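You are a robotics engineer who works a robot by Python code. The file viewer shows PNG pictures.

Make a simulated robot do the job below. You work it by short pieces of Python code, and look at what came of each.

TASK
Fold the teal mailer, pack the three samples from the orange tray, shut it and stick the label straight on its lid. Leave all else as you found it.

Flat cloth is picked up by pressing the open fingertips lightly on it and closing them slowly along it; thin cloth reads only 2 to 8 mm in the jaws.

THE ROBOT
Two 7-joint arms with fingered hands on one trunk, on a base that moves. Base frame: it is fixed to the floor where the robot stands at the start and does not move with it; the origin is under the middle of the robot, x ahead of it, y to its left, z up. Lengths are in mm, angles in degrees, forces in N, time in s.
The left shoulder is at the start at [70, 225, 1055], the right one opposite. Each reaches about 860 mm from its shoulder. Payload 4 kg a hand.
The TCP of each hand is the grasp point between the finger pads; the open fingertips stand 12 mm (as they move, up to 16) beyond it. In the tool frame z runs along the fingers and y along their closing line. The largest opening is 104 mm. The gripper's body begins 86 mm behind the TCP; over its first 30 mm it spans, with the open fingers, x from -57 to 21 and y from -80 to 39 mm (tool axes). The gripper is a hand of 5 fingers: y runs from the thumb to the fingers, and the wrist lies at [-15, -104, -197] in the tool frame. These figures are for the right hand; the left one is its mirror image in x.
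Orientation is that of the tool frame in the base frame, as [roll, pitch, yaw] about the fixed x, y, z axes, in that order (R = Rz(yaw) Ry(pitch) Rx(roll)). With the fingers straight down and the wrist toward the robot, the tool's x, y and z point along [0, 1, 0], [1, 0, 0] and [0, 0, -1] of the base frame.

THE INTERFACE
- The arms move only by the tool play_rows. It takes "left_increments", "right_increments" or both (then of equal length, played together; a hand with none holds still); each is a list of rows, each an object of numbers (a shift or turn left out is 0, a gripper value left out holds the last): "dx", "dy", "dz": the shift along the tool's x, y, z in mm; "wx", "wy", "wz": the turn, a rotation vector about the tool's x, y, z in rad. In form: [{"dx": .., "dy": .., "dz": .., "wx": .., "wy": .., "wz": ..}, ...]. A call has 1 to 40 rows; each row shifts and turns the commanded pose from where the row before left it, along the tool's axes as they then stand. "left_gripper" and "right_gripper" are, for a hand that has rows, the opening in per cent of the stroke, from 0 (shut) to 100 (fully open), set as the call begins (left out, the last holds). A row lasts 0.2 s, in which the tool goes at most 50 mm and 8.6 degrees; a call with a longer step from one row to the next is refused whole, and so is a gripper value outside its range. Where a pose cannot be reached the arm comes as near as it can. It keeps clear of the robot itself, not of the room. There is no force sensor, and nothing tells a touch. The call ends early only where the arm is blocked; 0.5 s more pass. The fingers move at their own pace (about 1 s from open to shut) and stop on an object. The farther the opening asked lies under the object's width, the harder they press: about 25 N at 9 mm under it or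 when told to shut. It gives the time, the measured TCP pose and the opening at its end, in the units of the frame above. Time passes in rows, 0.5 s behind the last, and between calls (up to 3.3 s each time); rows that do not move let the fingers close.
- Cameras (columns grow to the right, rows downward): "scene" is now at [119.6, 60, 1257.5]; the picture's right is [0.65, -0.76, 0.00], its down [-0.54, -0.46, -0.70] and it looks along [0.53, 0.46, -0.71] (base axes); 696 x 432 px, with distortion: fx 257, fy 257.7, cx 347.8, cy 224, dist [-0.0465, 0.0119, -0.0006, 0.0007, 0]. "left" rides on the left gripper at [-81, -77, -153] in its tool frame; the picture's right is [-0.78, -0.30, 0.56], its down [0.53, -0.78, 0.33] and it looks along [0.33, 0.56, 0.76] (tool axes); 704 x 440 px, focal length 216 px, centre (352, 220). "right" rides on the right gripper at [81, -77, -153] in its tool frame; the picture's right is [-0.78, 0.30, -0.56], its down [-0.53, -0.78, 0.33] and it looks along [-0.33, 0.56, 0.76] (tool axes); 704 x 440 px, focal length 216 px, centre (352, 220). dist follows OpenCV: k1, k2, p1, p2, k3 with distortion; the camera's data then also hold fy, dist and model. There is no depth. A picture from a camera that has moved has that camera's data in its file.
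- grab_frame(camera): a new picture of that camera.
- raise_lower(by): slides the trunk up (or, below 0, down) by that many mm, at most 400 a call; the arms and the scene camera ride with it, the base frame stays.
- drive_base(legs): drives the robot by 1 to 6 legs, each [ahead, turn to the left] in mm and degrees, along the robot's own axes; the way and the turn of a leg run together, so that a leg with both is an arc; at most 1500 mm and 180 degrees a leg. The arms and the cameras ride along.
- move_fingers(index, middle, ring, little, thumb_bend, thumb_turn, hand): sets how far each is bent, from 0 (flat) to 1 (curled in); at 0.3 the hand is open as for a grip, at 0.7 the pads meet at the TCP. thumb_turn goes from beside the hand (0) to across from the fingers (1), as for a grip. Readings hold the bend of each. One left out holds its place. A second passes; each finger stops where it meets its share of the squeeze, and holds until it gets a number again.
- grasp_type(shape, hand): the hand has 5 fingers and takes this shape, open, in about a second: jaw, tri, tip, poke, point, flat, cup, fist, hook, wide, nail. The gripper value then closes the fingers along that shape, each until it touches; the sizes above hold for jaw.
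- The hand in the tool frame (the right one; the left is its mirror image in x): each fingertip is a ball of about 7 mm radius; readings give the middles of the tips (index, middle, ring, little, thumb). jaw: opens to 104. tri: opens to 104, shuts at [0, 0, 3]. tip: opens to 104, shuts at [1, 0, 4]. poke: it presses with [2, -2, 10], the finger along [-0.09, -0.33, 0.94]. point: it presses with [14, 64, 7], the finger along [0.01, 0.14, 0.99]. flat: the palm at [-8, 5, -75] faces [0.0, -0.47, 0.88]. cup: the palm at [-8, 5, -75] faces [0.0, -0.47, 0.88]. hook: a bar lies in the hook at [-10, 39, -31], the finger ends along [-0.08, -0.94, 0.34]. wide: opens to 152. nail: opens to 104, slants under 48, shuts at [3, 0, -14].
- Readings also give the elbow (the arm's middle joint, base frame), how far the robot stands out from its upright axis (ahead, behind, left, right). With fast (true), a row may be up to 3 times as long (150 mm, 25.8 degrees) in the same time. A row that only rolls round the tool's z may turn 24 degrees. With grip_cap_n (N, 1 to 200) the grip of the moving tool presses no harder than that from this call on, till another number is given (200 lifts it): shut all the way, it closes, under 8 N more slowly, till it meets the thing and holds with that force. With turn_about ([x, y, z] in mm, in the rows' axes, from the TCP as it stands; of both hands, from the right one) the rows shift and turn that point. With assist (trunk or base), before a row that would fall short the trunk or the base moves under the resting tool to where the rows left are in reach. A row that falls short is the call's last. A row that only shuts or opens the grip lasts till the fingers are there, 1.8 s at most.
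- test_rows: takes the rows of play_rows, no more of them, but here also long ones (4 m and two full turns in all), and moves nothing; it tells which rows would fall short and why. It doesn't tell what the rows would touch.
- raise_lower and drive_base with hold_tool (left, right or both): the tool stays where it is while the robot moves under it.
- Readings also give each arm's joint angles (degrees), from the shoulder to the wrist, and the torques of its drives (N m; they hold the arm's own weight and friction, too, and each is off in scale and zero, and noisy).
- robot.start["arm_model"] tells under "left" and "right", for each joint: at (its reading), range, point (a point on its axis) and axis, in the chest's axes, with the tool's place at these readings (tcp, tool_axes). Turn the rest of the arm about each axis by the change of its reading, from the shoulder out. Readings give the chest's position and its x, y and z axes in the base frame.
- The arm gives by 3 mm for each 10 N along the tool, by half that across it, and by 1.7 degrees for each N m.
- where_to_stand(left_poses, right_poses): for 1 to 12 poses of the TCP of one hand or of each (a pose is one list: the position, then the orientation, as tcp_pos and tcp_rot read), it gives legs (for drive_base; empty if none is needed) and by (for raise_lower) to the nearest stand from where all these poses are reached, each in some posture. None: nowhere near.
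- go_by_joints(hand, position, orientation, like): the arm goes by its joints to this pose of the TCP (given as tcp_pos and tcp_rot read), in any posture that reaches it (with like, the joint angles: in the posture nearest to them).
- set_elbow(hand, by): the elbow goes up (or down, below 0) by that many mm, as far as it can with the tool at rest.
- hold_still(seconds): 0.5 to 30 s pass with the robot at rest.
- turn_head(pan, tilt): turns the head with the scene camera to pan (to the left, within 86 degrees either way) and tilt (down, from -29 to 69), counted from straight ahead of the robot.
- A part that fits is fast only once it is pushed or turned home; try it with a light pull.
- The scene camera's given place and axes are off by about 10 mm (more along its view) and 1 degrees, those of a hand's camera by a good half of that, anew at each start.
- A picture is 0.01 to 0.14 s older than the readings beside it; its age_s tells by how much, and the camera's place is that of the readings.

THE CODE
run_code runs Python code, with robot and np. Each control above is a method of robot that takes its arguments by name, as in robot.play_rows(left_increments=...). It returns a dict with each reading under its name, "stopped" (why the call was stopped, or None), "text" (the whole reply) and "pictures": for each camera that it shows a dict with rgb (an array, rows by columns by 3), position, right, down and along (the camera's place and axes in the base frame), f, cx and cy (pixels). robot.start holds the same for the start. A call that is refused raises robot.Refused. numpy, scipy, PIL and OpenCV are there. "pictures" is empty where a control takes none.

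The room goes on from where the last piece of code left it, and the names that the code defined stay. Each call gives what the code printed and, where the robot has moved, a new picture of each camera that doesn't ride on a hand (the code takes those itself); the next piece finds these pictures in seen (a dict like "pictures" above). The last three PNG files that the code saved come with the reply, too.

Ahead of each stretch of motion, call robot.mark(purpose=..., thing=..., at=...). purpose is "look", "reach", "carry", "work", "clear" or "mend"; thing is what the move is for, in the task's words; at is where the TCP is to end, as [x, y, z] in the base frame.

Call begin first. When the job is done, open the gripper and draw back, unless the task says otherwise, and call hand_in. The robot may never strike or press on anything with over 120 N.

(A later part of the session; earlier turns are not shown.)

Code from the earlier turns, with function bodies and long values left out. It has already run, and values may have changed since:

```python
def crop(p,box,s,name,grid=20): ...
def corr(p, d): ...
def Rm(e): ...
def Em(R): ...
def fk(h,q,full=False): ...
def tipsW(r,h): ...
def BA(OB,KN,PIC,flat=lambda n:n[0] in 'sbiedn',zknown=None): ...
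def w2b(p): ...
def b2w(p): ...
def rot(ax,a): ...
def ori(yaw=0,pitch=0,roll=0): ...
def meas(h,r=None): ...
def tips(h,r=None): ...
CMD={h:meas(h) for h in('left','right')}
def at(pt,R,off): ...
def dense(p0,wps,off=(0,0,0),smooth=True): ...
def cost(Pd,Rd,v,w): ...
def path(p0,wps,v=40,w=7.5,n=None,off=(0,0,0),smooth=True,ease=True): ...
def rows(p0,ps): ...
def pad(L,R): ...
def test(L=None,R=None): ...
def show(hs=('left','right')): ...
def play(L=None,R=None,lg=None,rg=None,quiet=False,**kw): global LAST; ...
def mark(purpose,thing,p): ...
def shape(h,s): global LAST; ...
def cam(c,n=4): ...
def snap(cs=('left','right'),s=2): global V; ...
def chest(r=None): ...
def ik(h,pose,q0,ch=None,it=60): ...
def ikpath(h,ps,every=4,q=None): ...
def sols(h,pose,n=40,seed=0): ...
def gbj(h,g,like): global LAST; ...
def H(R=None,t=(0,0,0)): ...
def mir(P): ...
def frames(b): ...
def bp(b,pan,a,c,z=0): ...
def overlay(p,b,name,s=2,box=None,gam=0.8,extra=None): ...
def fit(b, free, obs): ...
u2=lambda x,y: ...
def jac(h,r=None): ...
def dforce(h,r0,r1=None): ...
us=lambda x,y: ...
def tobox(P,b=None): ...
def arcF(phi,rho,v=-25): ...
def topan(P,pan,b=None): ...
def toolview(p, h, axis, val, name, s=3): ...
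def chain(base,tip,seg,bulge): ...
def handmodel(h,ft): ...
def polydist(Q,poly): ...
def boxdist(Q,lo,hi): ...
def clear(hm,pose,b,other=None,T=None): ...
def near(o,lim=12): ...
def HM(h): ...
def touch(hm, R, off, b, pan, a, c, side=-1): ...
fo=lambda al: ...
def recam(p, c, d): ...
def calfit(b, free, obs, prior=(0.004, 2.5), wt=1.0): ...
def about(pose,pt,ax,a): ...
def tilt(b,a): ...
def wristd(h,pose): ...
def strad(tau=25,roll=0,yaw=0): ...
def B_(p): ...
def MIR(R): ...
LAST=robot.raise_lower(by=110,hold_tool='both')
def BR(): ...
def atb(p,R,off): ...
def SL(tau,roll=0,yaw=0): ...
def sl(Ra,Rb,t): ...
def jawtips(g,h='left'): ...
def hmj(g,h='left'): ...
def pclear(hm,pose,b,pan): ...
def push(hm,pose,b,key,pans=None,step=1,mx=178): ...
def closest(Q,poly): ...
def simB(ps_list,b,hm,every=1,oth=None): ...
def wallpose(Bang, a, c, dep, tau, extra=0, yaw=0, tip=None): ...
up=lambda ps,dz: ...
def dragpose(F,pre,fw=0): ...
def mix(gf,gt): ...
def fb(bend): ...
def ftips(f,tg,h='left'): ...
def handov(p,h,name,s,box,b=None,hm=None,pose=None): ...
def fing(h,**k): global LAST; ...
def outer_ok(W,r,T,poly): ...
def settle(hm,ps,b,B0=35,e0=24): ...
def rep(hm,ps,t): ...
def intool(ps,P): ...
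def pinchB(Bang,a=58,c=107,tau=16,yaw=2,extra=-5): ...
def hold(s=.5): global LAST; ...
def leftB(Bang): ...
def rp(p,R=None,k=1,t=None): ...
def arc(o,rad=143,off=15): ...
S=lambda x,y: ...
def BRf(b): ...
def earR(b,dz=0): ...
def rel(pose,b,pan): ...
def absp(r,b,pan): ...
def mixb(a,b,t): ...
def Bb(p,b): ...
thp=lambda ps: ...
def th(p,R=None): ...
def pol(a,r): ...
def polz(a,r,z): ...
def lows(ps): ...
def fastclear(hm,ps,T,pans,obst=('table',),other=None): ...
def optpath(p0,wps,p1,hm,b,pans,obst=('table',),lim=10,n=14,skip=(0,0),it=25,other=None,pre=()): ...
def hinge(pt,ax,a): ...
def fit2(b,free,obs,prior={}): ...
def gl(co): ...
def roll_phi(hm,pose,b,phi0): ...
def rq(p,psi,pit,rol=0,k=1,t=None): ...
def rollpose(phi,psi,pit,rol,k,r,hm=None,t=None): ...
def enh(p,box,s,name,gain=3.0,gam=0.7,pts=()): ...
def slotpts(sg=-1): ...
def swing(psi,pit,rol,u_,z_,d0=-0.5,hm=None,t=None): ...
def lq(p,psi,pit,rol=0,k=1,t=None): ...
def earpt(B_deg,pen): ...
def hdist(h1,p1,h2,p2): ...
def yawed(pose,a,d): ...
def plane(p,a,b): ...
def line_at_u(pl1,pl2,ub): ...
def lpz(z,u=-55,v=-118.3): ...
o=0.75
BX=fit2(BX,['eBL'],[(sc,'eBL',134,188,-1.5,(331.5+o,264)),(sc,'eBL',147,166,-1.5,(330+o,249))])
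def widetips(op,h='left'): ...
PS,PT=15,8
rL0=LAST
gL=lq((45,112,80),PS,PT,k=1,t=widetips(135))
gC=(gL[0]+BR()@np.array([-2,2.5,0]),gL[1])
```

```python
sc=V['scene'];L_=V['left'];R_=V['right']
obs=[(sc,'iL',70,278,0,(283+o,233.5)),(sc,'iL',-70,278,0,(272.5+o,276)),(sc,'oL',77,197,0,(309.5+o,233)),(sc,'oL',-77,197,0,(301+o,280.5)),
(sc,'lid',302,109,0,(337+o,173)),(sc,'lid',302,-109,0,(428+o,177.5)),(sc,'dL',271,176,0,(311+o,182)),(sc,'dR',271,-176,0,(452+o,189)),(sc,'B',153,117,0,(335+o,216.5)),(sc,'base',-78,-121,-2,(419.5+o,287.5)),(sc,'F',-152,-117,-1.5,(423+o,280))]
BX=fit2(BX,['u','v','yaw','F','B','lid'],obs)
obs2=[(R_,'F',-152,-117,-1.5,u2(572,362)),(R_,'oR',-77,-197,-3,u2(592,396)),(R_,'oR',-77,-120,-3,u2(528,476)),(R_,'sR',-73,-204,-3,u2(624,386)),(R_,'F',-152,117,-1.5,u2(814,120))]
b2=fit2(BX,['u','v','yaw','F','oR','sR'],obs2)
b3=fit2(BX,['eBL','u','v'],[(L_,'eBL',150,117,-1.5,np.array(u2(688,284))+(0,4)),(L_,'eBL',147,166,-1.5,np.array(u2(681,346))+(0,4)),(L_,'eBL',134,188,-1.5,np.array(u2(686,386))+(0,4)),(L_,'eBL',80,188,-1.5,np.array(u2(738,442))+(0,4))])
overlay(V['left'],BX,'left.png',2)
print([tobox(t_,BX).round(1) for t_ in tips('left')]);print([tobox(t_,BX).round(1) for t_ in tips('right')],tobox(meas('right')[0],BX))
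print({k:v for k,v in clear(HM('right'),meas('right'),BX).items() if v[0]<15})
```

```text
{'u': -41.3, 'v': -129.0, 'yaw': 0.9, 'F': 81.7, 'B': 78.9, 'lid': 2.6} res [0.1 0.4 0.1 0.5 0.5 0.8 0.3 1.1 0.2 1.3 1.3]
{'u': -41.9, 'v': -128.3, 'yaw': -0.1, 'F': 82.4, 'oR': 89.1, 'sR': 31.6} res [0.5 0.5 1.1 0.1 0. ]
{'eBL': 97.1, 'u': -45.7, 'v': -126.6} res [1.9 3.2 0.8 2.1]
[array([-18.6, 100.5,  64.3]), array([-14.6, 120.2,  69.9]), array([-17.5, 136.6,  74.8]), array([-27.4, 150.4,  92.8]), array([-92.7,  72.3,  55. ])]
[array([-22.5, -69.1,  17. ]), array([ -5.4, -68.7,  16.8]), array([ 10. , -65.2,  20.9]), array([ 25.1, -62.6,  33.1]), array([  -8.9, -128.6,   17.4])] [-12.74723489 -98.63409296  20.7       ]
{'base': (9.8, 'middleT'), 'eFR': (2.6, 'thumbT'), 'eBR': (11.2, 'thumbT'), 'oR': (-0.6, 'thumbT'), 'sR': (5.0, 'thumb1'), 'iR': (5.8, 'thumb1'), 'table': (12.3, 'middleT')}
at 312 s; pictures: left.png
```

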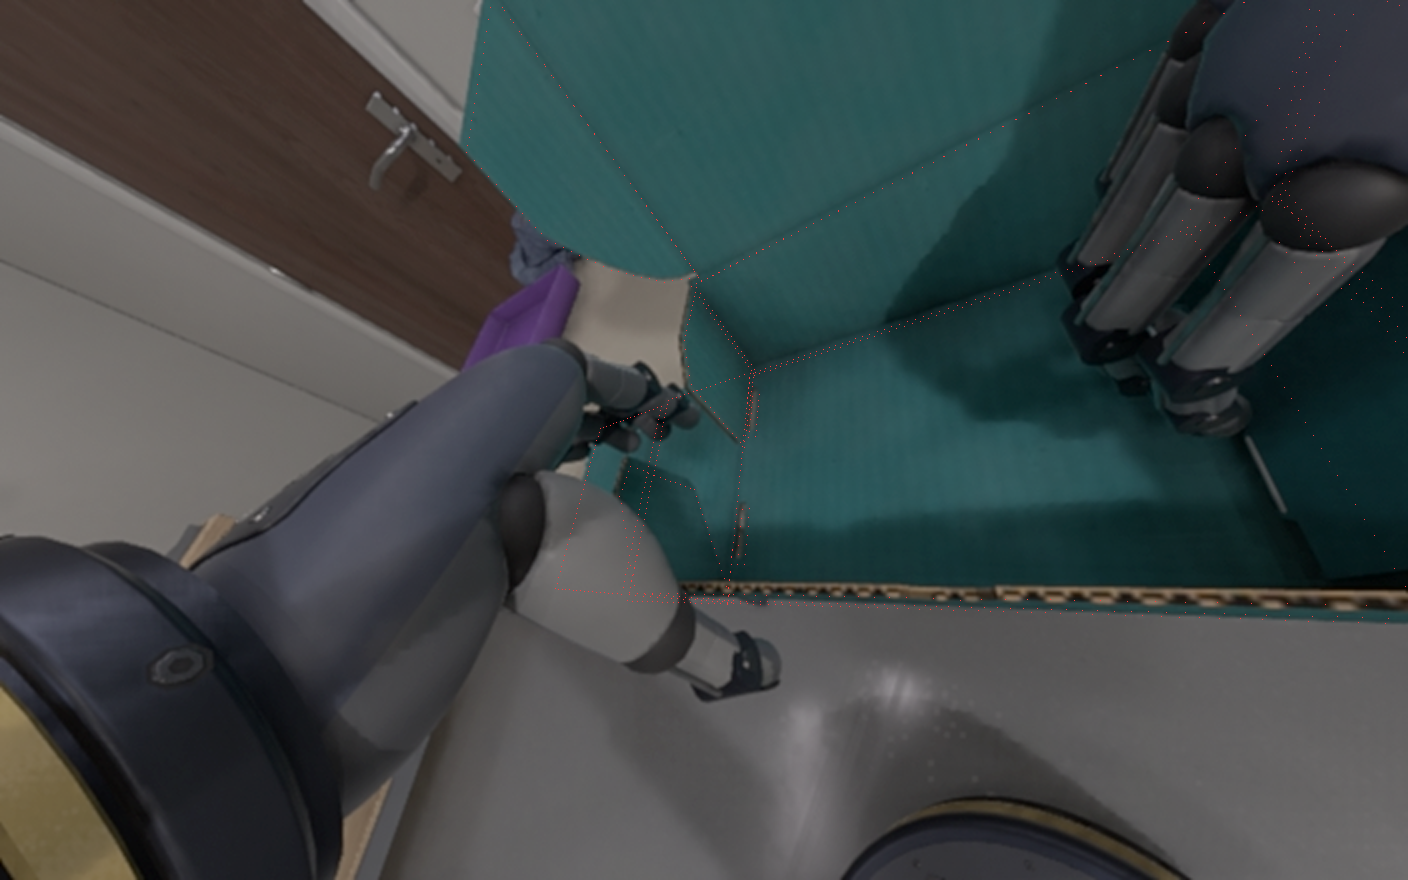

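```python
BX.update(yaw=0.6,F=82,eBL=97,oR=89,sR=32,iR=120,u=-42,v=-128.6)
tW=np.array([[-6,75,-6.5],[10.7,75,-5.8],[27.5,74,-7.5],[43,66,-26],[0.3,-74,-7]])
# use the tips as they were read at 90 %
tW=np.array([(gL[1].T@(np.array(p_)-np.array([-99.3,-44.6,63.8]))) for p_ in [[-30.9,-18.5,81.2],[-37.6,-3.6,80.5],[-45.9,11.2,81.8],[-59.7,21.9,101.5],[-168.4,-75.8,62.1]]]);print(tW.round(1))
def earpt(Bang,d=40): 
    bb=dict(BX,B=Bang);return tobox(bp(bb,'eBL',150-3*d/49,117+d,-1.5),BX)
print(earpt(79),earpt(92.5))
hmW=handmodel('left',tW)
gH=lq(earpt(79)+(0,0,7+10),6,8,k=1,t=tW)
up1=up(CMD['left'],22)
hR=(HM('right'),meas('right'))
ps2=path(up1,[up(gH,6),gH],v=20)
for p in [up1]+ps2: print(tobox(p[0],BX).round(),{k:v for k,v in clear(hmW,p,BX,hR).items() if v[0]<15})
mark('mend','teal mailer: back-left ear and front wall',gH[0])
play(L=path(CMD['left'],[up1],n=2),quiet=True)
play(L=ps2,lg=90)
print([tobox(t_,BX).round(1) for t_ in tips('left')])
snap(['left','right'])
tl=tips('left')
pts=[(tl[1],'red'),(tl[1]-(0,0,7),'cyan'),(tl[1]-(0,0,17),'white')]+[(bp(BX,'eBL',a,c,-1.5),'yellow') for a,c in[(150,117),(147.5,157),(147,166),(134,188),(80,188)]]
enh(V['left'],(260,140,400,270),7,'a.png',1.6,pts=pts)
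```

```text
[[ -5.5  74.7  -7.1]
 [ 10.8  74.9  -6.3]
 [ 27.8  73.9  -7.8]
 [ 43.3  68.8 -28.4]
 [  1.2 -75.3  -8.9]]
[ 51.08476249 112.12522626  75.82108241] [ 33.73673931 112.12522626  67.75162538]
[-58.  87.  85.] {}
[-47.  89.  85.] {}
[-28.  92.  85.] {'F': (9.0, 'thumbT')}
[-21.  94.  82.] {'F': (2.8, 'thumbT'), 'eBL': (14.6, 'middleT')}
[-21.  94.  76.] {'F': (0.2, 'thumbT'), 'eBL': (8.3, 'middleT')}
t 313.6 rows 4 chest z 1255.7
left tcp [-62.8 -36.1  75.3] err [ 0.9 -1.   0.2] rot err [ 0.  -0.1 -0.3] open 136.4 wide elbow [-350.  217.  166.]
   tips [[11.0, -34.1, 93.1], [9.5, -17.5, 92.7], [7.5, -0.9, 96.8], [-1.8, 13.1, 113.9], [-139.2, -44.7, 73.1]]
   q [18.1, 14.9, -54.5, 113.2, -15.7, -88.9, 59.4] tau [10.07, -3.08, 2.26, 4.07, -0.89, 0.59, 0.06]
right tcp [ -52.2 -228.2   20.1] err [0.1 0.  0.1] rot err [ 0.1 -0.1  0.2] open 41.2 jaw elbow [-295. -473.  232.]
   tips [[-61.9, -200.5, 15.5], [-45.4, -198.2, 16.2], [-29.9, -194.5, 20.3], [-14.9, -191.6, 32.5], [-47.6, -257.0, 17.0]]
   q [29.2, 34.1, -40.0, 85.4, 78.4, -77.0, -72.0] tau [11.67, 3.98, 5.14, 4.1, 0.6, 0.33, 0.05]
[array([54. , 94. , 94.1]), array([ 52.7, 110.5,  93.7]), array([ 50.8, 127.1,  97.8]), array([ 41.7, 141.3, 114.9]), array([-96.3,  84.9,  74.1])]
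at 314 s; pictures: scene, left.png, right.png, a.png
```

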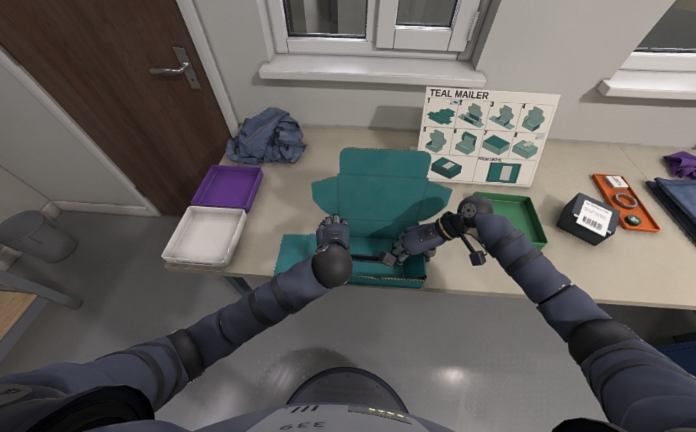

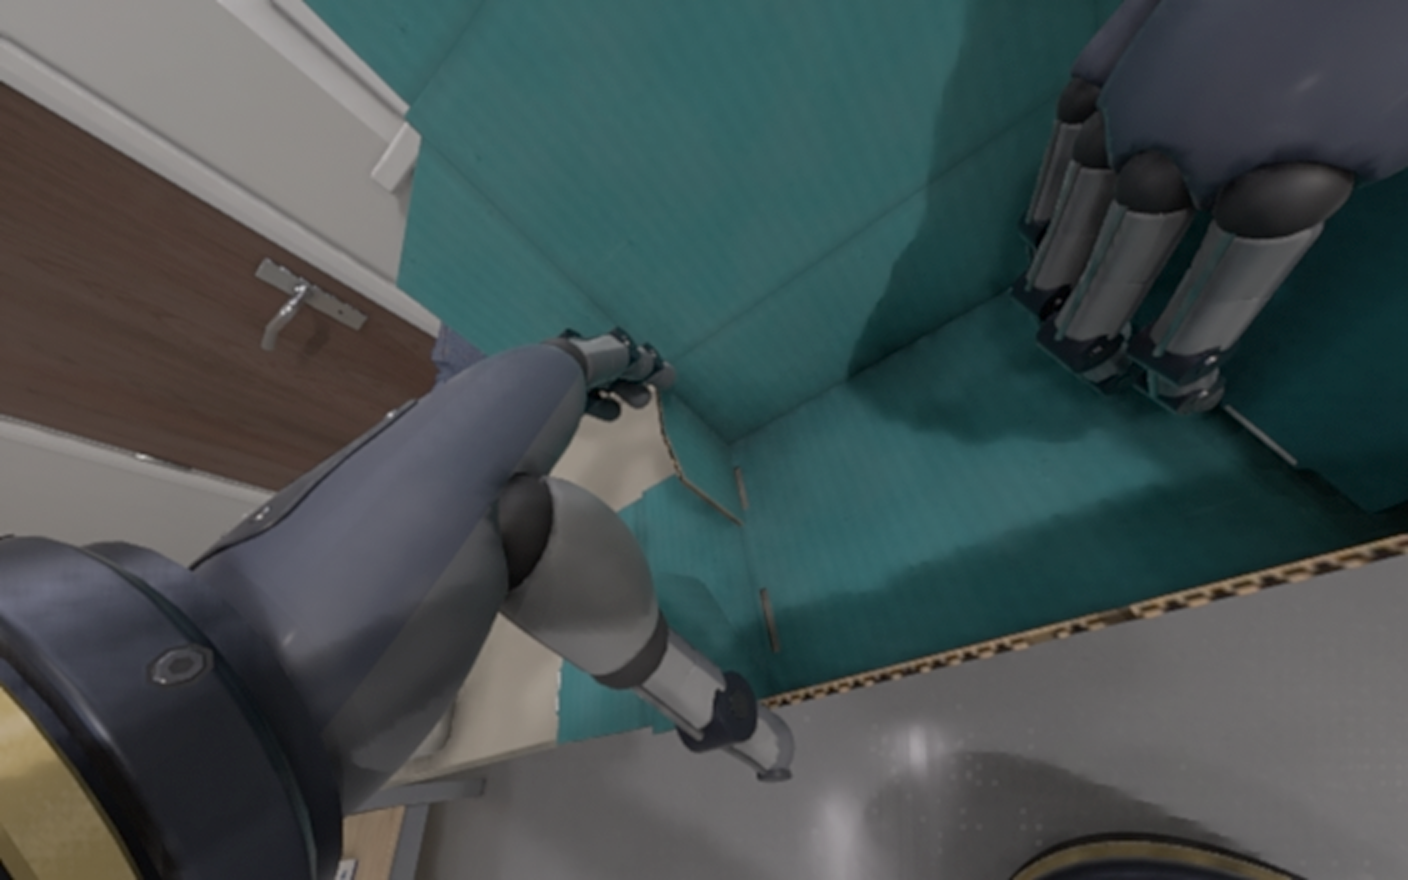

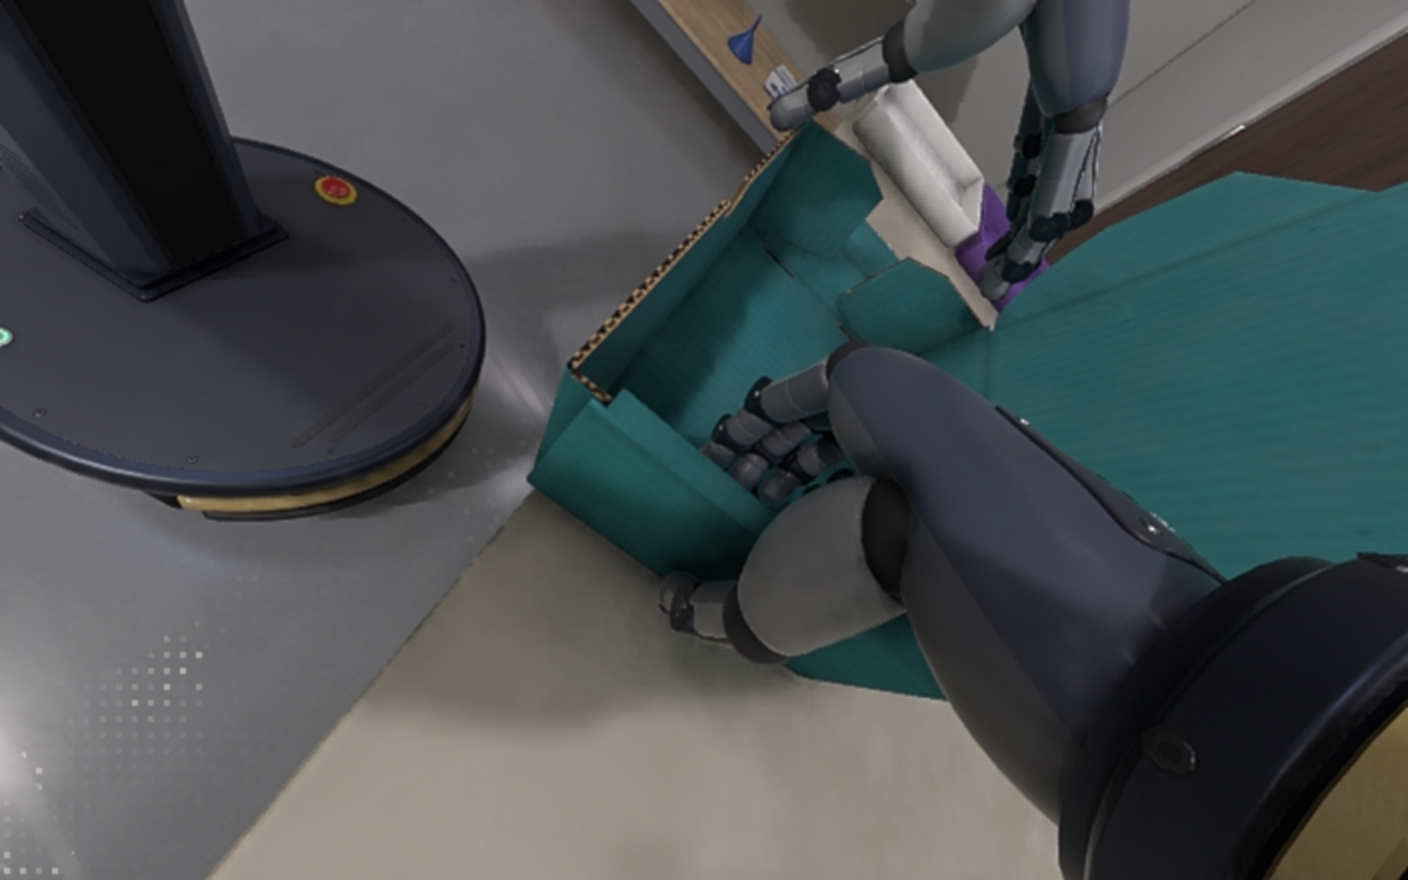

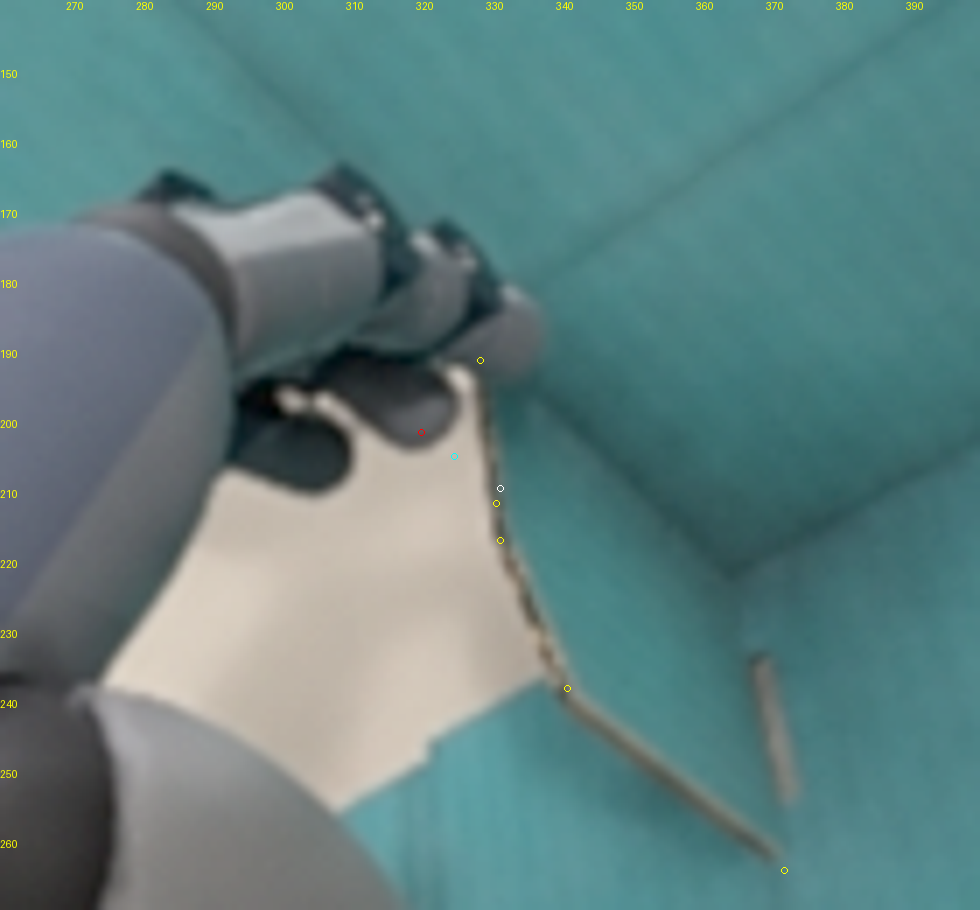

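```python
rL0=LAST
tW=np.array(LAST['left_fingertips'],float);hmW=handmodel('left',tW)
e=meas('left')[0]-CMD['left'][0]
def earpose(Bang,pre,psi,pit):
    p=earpt(Bang,39.5);p[1]=111
    g=lq(p+(0,0,7-pre),psi,pit,k=1,t=tW);return (g[0]-e,g[1])
wps=[earpose(79,0,6,8),earpose(81,1.5,8,7.5),earpose(86,2.5,13,6.5),earpose(91.5,4.5,19,5)]
for psi in (28,30,32,34):
    g=earpose(91.5,1,psi,5);print(psi,tobox(g[0]+g[1]@tW[4],BX).round(1),{k:v for k,v in clear(hmW,g,dict(BX,B=91.5,F=89.5),hR).items() if v[0]<25})
ps=path(CMD['left'],wps,v=6,w=3)
mark('work','teal mailer: back wall upright by its ear',wps[-1][0])
play(L=ps)
print([tobox(t_,BX).round(1) for t_ in tips('left')]);dforce('left',rL0)
snap(['left','right'])
overlay(V['scene'],dict(BX,B=91),'scene.png',4,(210,80,480,320))
enh(V['left'],(260,140,400,270),7,'a.png',1.6)
```

```text
28 [-94.3  31.3  63. ] {'F': (7.7, 'thumb3'), 'B': (23.9, 'indexT'), 'lid': (23.9, 'indexT'), 'eBL': (-2.6, 'middleT')}
30 [-91.4  26.9  63. ] {'F': (4.8, 'thumb3'), 'B': (23.4, 'indexT'), 'lid': (23.4, 'indexT'), 'eBL': (-2.6, 'middleT')}
32 [-88.4  22.5  63. ] {'F': (1.8, 'thumb3'), 'B': (22.9, 'indexT'), 'lid': (22.9, 'indexT'), 'eBL': (-2.6, 'middleT'), 'dL': (24.8, 'indexT')}
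34 [-85.2  18.3  63. ] {'F': (-1.4, 'thumb3'), 'B': (22.4, 'indexT'), 'lid': (22.4, 'indexT'), 'eBL': (-2.6, 'middleT'), 'dL': (24.3, 'indexT')}
t 315.7 rows 8 chest z 1254.7
left tcp [-75.3 -52.   60.3] err [ 0.2 -0.8  3.8] rot err [ 0.4 -0.8 -0.2] open 136.3 wide elbow [-354.  175.  158.]
   tips [[-3.3, -33.2, 75.3], [-8.5, -17.4, 74.9], [-14.1, -1.7, 79.0], [-25.7, 10.1, 96.4], [-147.8, -77.8, 61.1]]
   q [16.7, 7.0, -55.3, 107.1, -23.5, -97.3, 68.1] tau [7.39, -4.12, 1.26, 2.75, -0.05, -0.2, -0.01]
right tcp [ -52.8 -227.8   20.2] err [-0.5  0.4  0.2] rot err [ 0.1 -0.2  0.2] open 42.0 jaw elbow [-295. -473.  232.]
   tips [[-62.5, -199.5, 15.6], [-46.0, -197.8, 16.3], [-30.6, -194.1, 20.4], [-15.6, -191.2, 32.7], [-48.2, -256.6, 17.2]]
   q [29.1, 34.0, -40.0, 85.4, 78.4, -76.9, -72.1] tau [11.94, 4.74, 4.97, 4.11, 0.63, 0.36, 0.04]
[array([39.7, 95. , 76.3]), array([ 34.6, 110.8,  75.9]), array([ 29.2, 126.6,  80. ]), array([ 17.8, 138.5,  97.4]), array([-105.3,   51.9,   62.1])]
left dF on hand [4.7 0.3 2. ] dtau [-2.68 -1.04 -1.   -1.32  0.84 -0.79 -0.07]
at 316 s; pictures: scene, right.png, scene.png, a.png
```

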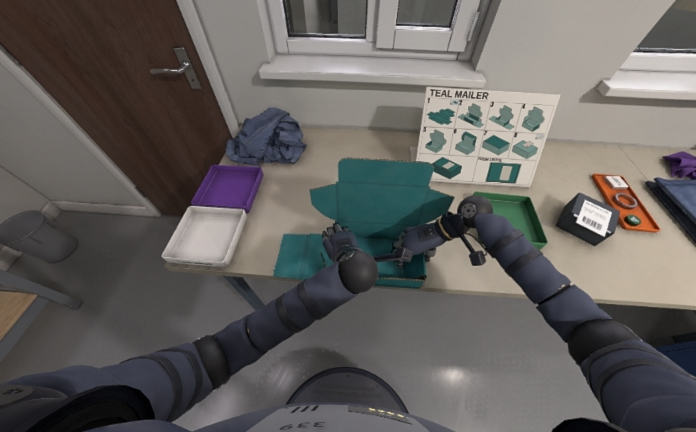

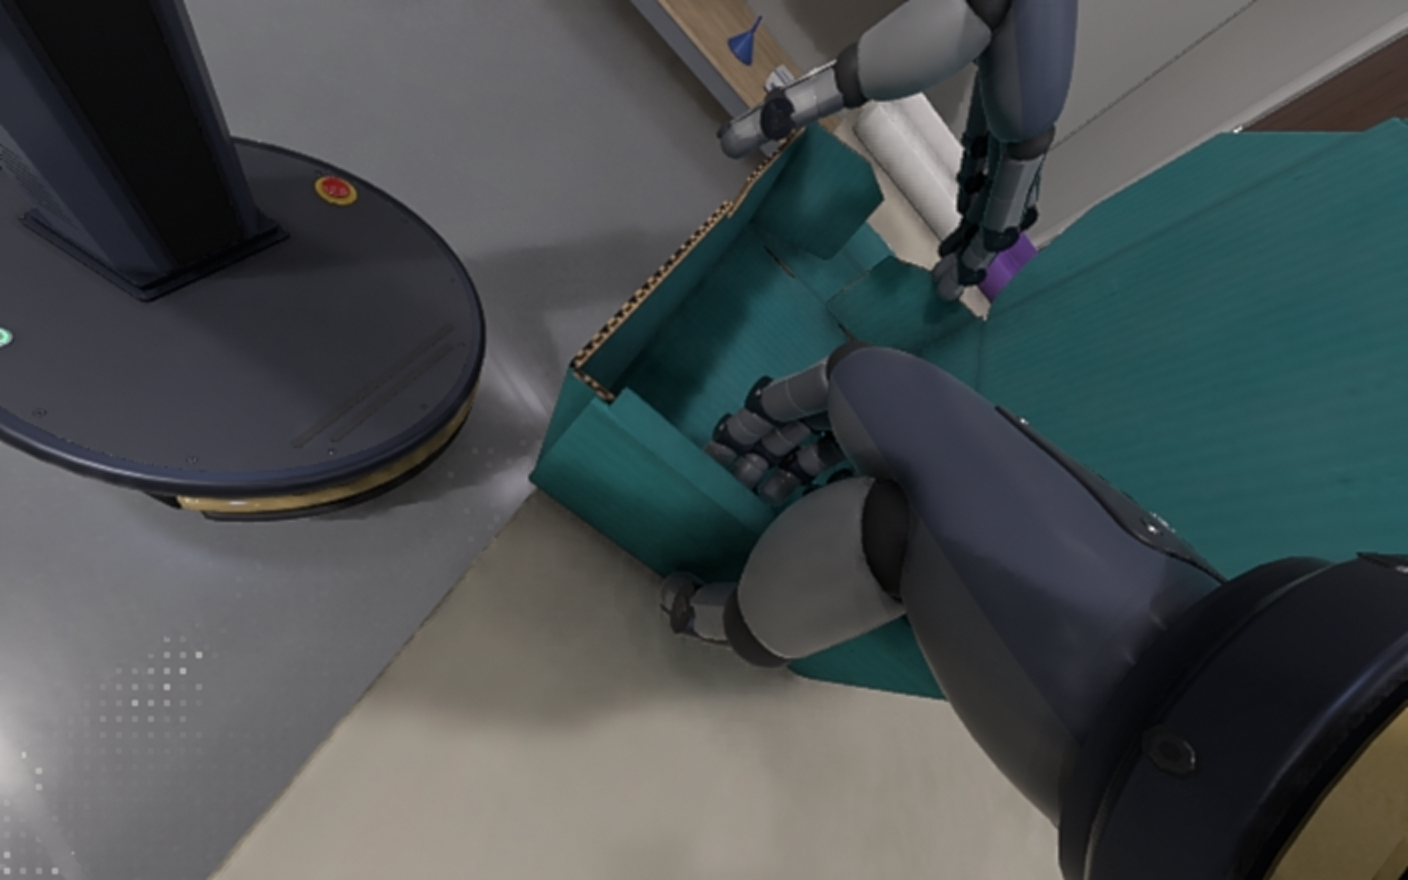

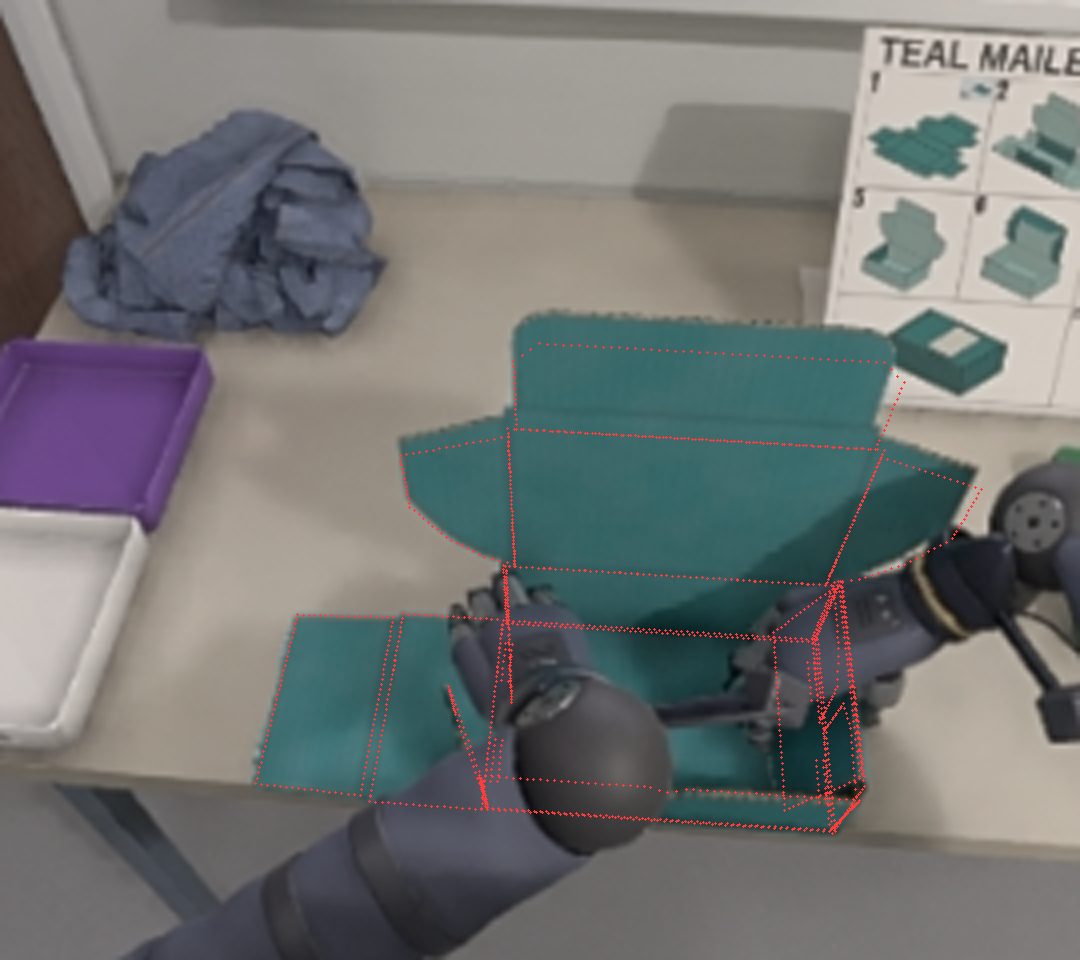

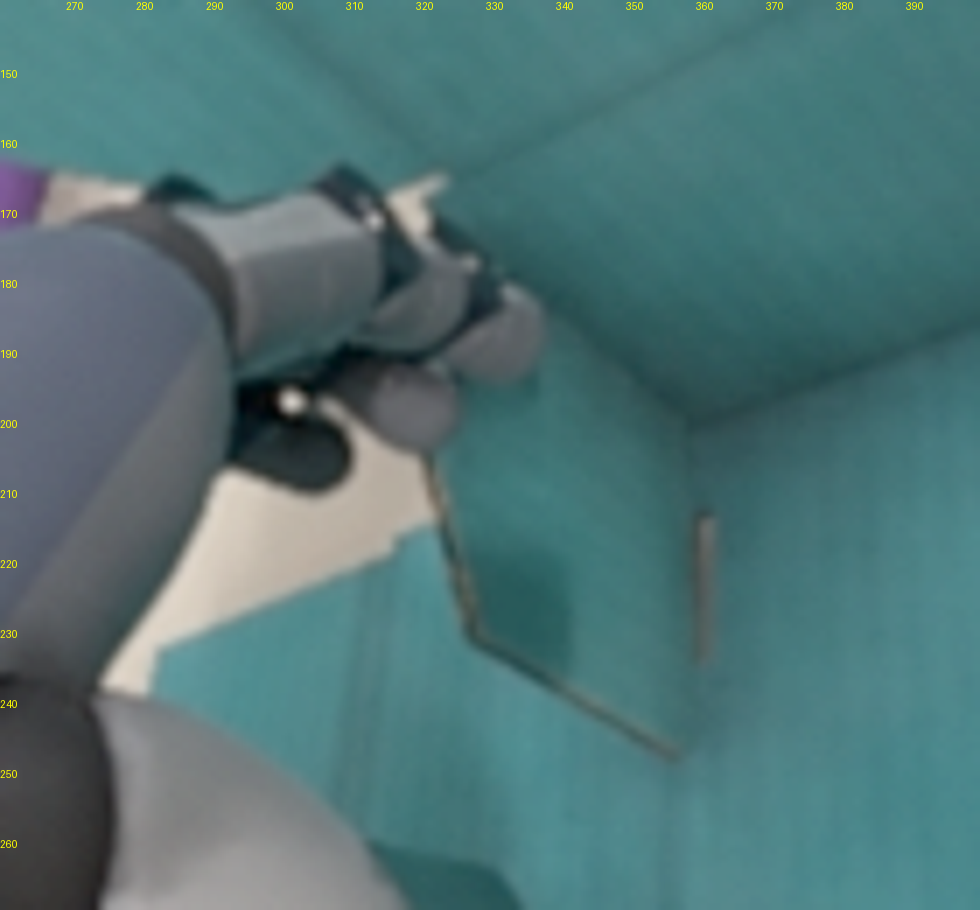

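```python
def earpose2(psi,dv=0,du=0,dz=0):
    g=earpose(91.5,4.5,psi,5);return (g[0]+BR()@np.array([du,dv,dz]),g[1])
ps=path(CMD['left'],[earpose2(24,1,0,-.3),earpose2(29,1.5,-.5,-.7),earpose2(33.5,2,-1,-1)],v=8,w=3)
test(L=ps)
mark('work','teal mailer: front wall upright',ps[-1][0])
play(L=ps)
print([tobox(t_,BX).round(1) for t_ in tips('left')]);dforce('left',rL0)
snap(['left','right'])
overlay(V['scene'],dict(BX,B=88,F=89),'scene.png',4,(210,80,480,320))
overlay(V['left'],dict(BX,B=88,F=89),'left.png',2)
overlay(V['right'],dict(BX,B=88,F=89),'right.png',2)
```

```text
6 rows: every row is in reach
left fingertips at the last pose, as now bent (base frame): [[585.0, 346.0, 858.0], [572.0, 357.0, 856.0], [559.0, 368.0, 861.0], [543.0, 372.0, 878.0], [485.0, 234.0, 845.0]]
t 317.4 rows 6 chest z 1254.7
left tcp [-66.  -66.2  58.8] err [-0.4 -1.4  3.3] rot err [ 0.2 -0.6 -0.3] open 136.0 wide elbow [-349.  122.  159.]
   tips [[-1.0, -30.0, 73.4], [-9.9, -16.0, 72.9], [-19.2, -2.1, 77.0], [-34.6, 7.1, 95.4], [-129.9, -109.2, 60.0]]
   q [17.6, -1.7, -53.4, 98.1, -30.3, -104.1, 76.4] tau [9.14, -6.64, 1.19, 2.92, -0.26, 0.29, 0.13]
right tcp [ -51.8 -227.9   21.7] err [0.5 0.3 1.7] rot err [ 0.  -0.2  0.2] open 43.6 jaw elbow [-295. -473.  232.]
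   tips [[-61.4, -199.7, 17.6], [-44.9, -197.9, 17.7], [-29.5, -194.2, 21.9], [-14.6, -191.3, 34.1], [-47.2, -256.7, 18.7]]
   q [29.2, 34.0, -40.0, 85.4, 78.4, -76.9, -72.1] tau [11.42, 4.42, 5.11, 4.5, 0.67, 0.23, 0.07]
[array([42.1, 98.2, 74.4]), array([ 33.3, 112.3,  73.9]), array([ 24.1, 126.3,  78. ]), array([  8.9, 135.6,  96.4]), array([-87.6,  20.3,  61. ])]
left dF on hand [ 4.   2.9 -1.1] dtau [-0.93 -3.56 -1.07 -1.15  0.63 -0.3   0.07]
at 317 s; pictures: scene, scene.png, left.png, right.png
```

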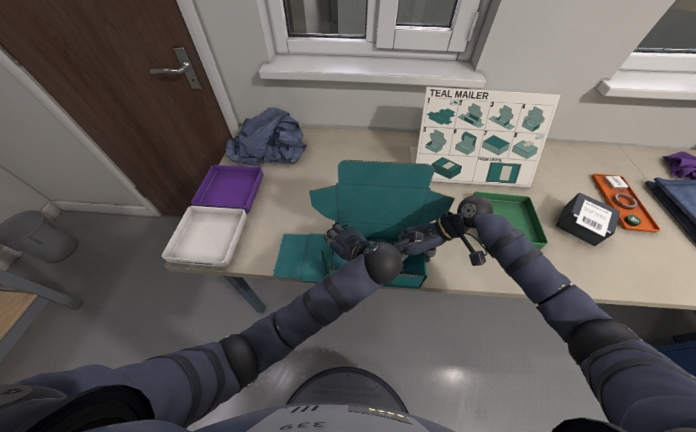

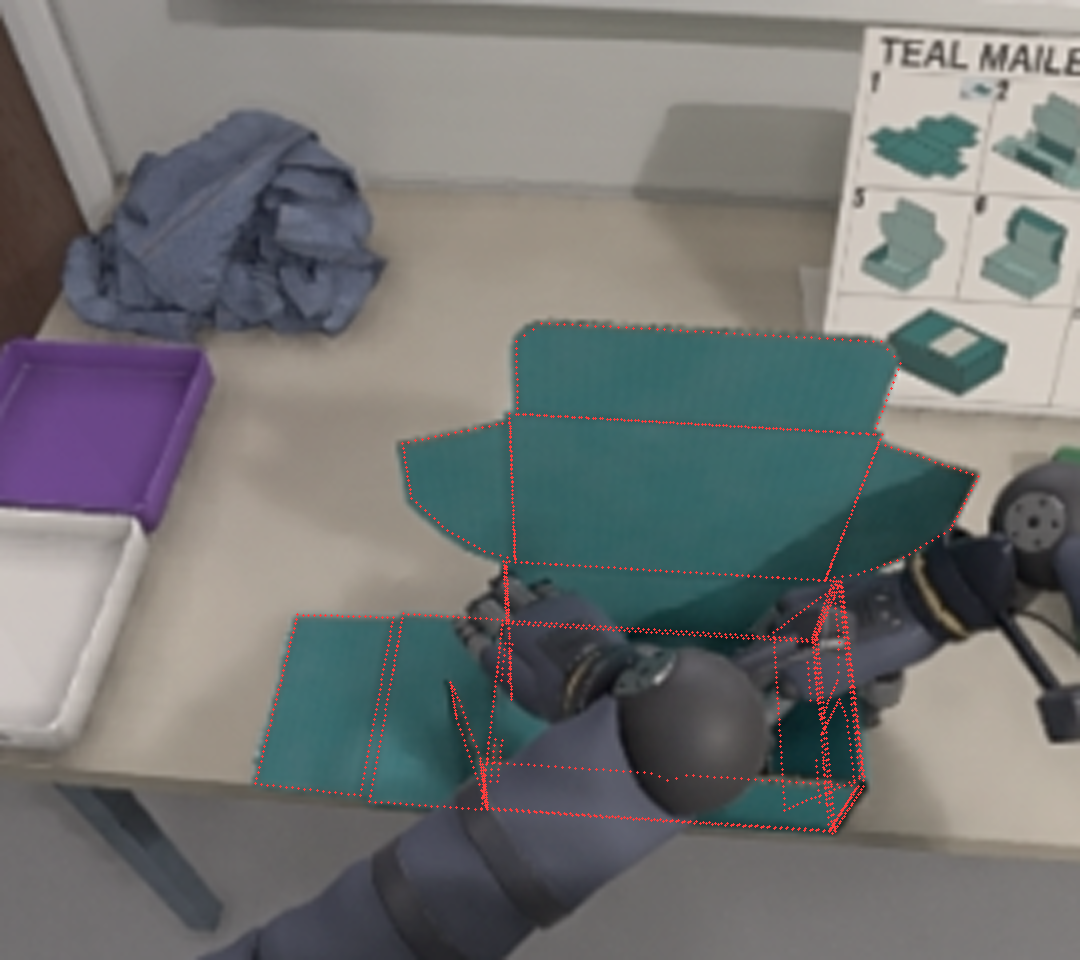

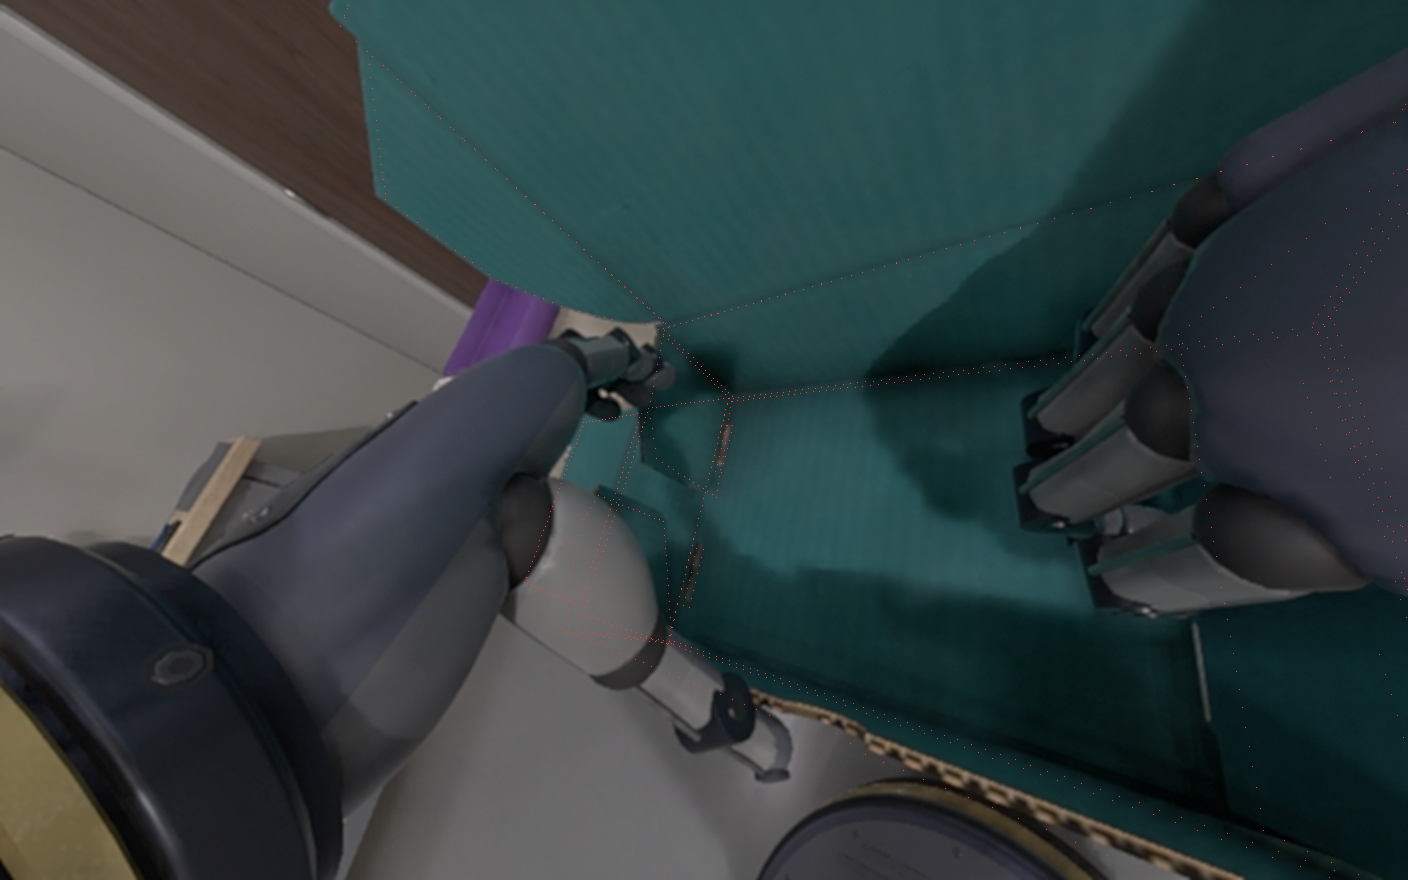

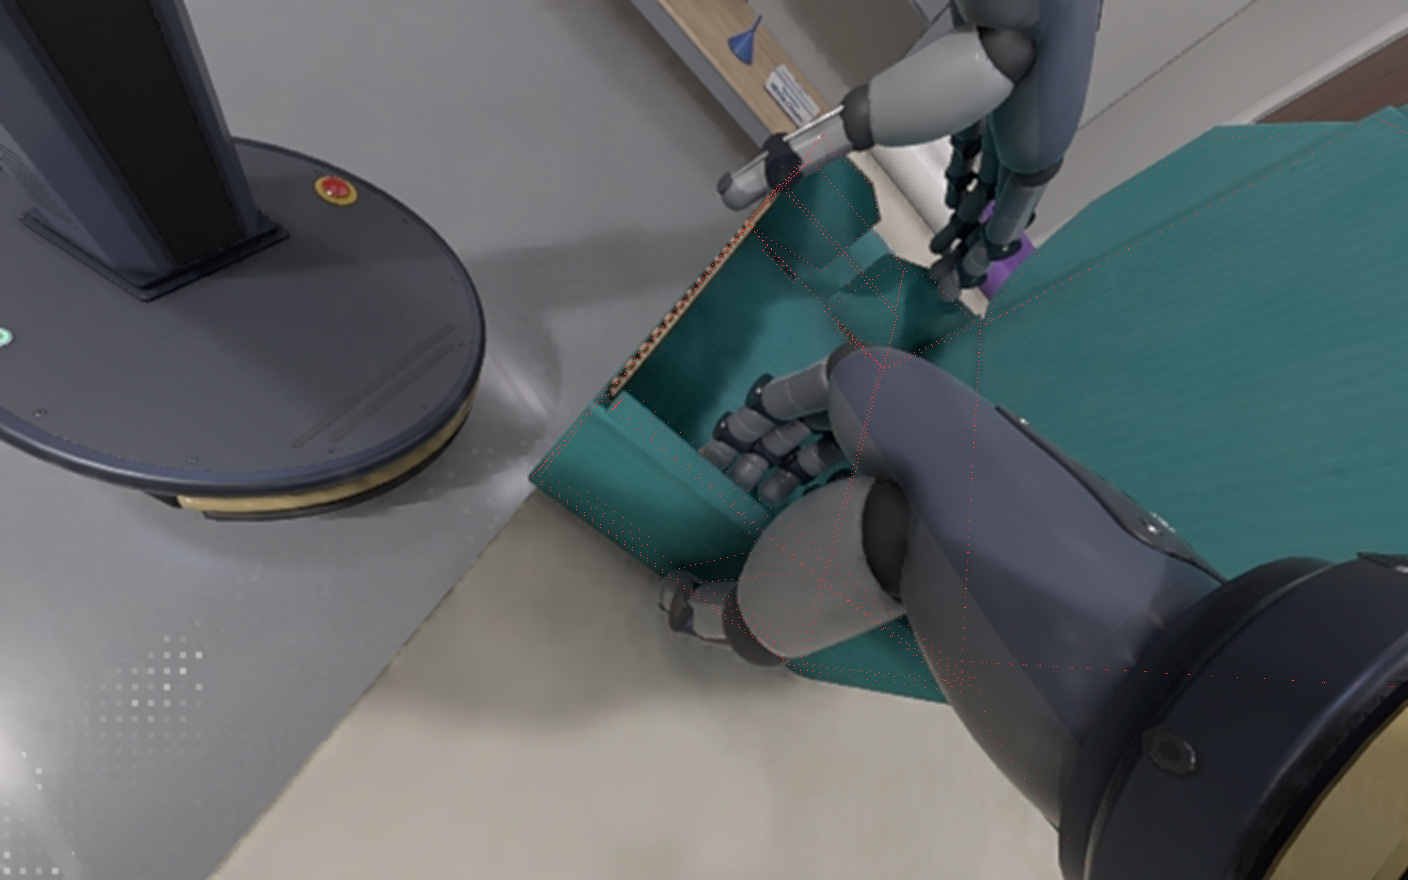

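```python
BX.update(B=88,F=89,eBL=92)
RR=BR()@ori(90)
gA=(B_((-10,-110,20.5)),RR);gB=(B_((-9,-117.5,20.5)),RR)
print({k:v for k,v in clear(HM('right'),gA,BX,(HM('left'),meas('left'))).items() if v[0]<25})
mark('work','teal mailer: right inner wall out against the ears',gB[0])
play(R=path(CMD['right'],[gA],n=3),quiet=True)
play(R=path(gA,[gB],n=2)+[gB]*3,rg=0,grip_cap_n=12)
print([tobox(t_,BX).round(1) for t_ in tips('right')])
snap(['left','right'])
enh(V['left'],(560,230,704,400),6,'a.png',4.0)
overlay(V['scene'],BX,'scene.png',4,(210,80,480,320))
```

```text
{'base': (9.4, 'indexT'), 'eFR': (13.1, 'thumbT'), 'eBR': (18.1, 'thumbT'), 'oR': (9.8, 'thumbT'), 'sR': (14.4, 'thumb1'), 'iR': (-7.9, 'middleT'), 'table': (11.9, 'indexT')}
t 320.0 rows 5 chest z 1254.7
left tcp [-66.1 -65.8  58.9] err [-0.5 -0.9  3.4] rot err [ 0.1 -0.4 -0.1] open 135.9 wide elbow [-347.  125.  157.]
   tips [[-2.3, -29.7, 73.2], [-9.3, -14.6, 73.9], [-19.4, -1.1, 75.4], [-33.2, 8.9, 96.8], [-128.8, -108.6, 60.0]]
   q [17.7, -1.8, -53.3, 97.9, -30.3, -104.0, 76.5] tau [8.74, -5.92, 1.26, 3.58, -0.25, 0.1, -0.06]
right tcp [ -48.5 -246.    19.3] err [ 1.3  0.2 -0.2] rot err [ 0.1 -0.1  0.2] open 27.8 jaw elbow [-308. -484.  232.]
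   tips [[-54.3, -216.7, 15.2], [-37.8, -217.1, 15.4], [-21.5, -219.3, 20.2], [-6.9, -222.1, 32.4], [-48.7, -258.4, 15.7]]
   q [26.4, 36.6, -37.4, 87.3, 77.8, -73.5, -67.5] tau [10.84, 6.0, 5.61, 4.32, 0.41, 0.35, 0.08]
[array([-13.2, -88. ,  16.2]), array([  3.3, -88.5,  16.4]), array([ 19.5, -90.9,  21.2]), array([ 34.1, -93.9,  33.4]), array([  -8. , -129.7,   16.7])]
at 320 s; pictures: scene, right.png, a.png, scene.png
```

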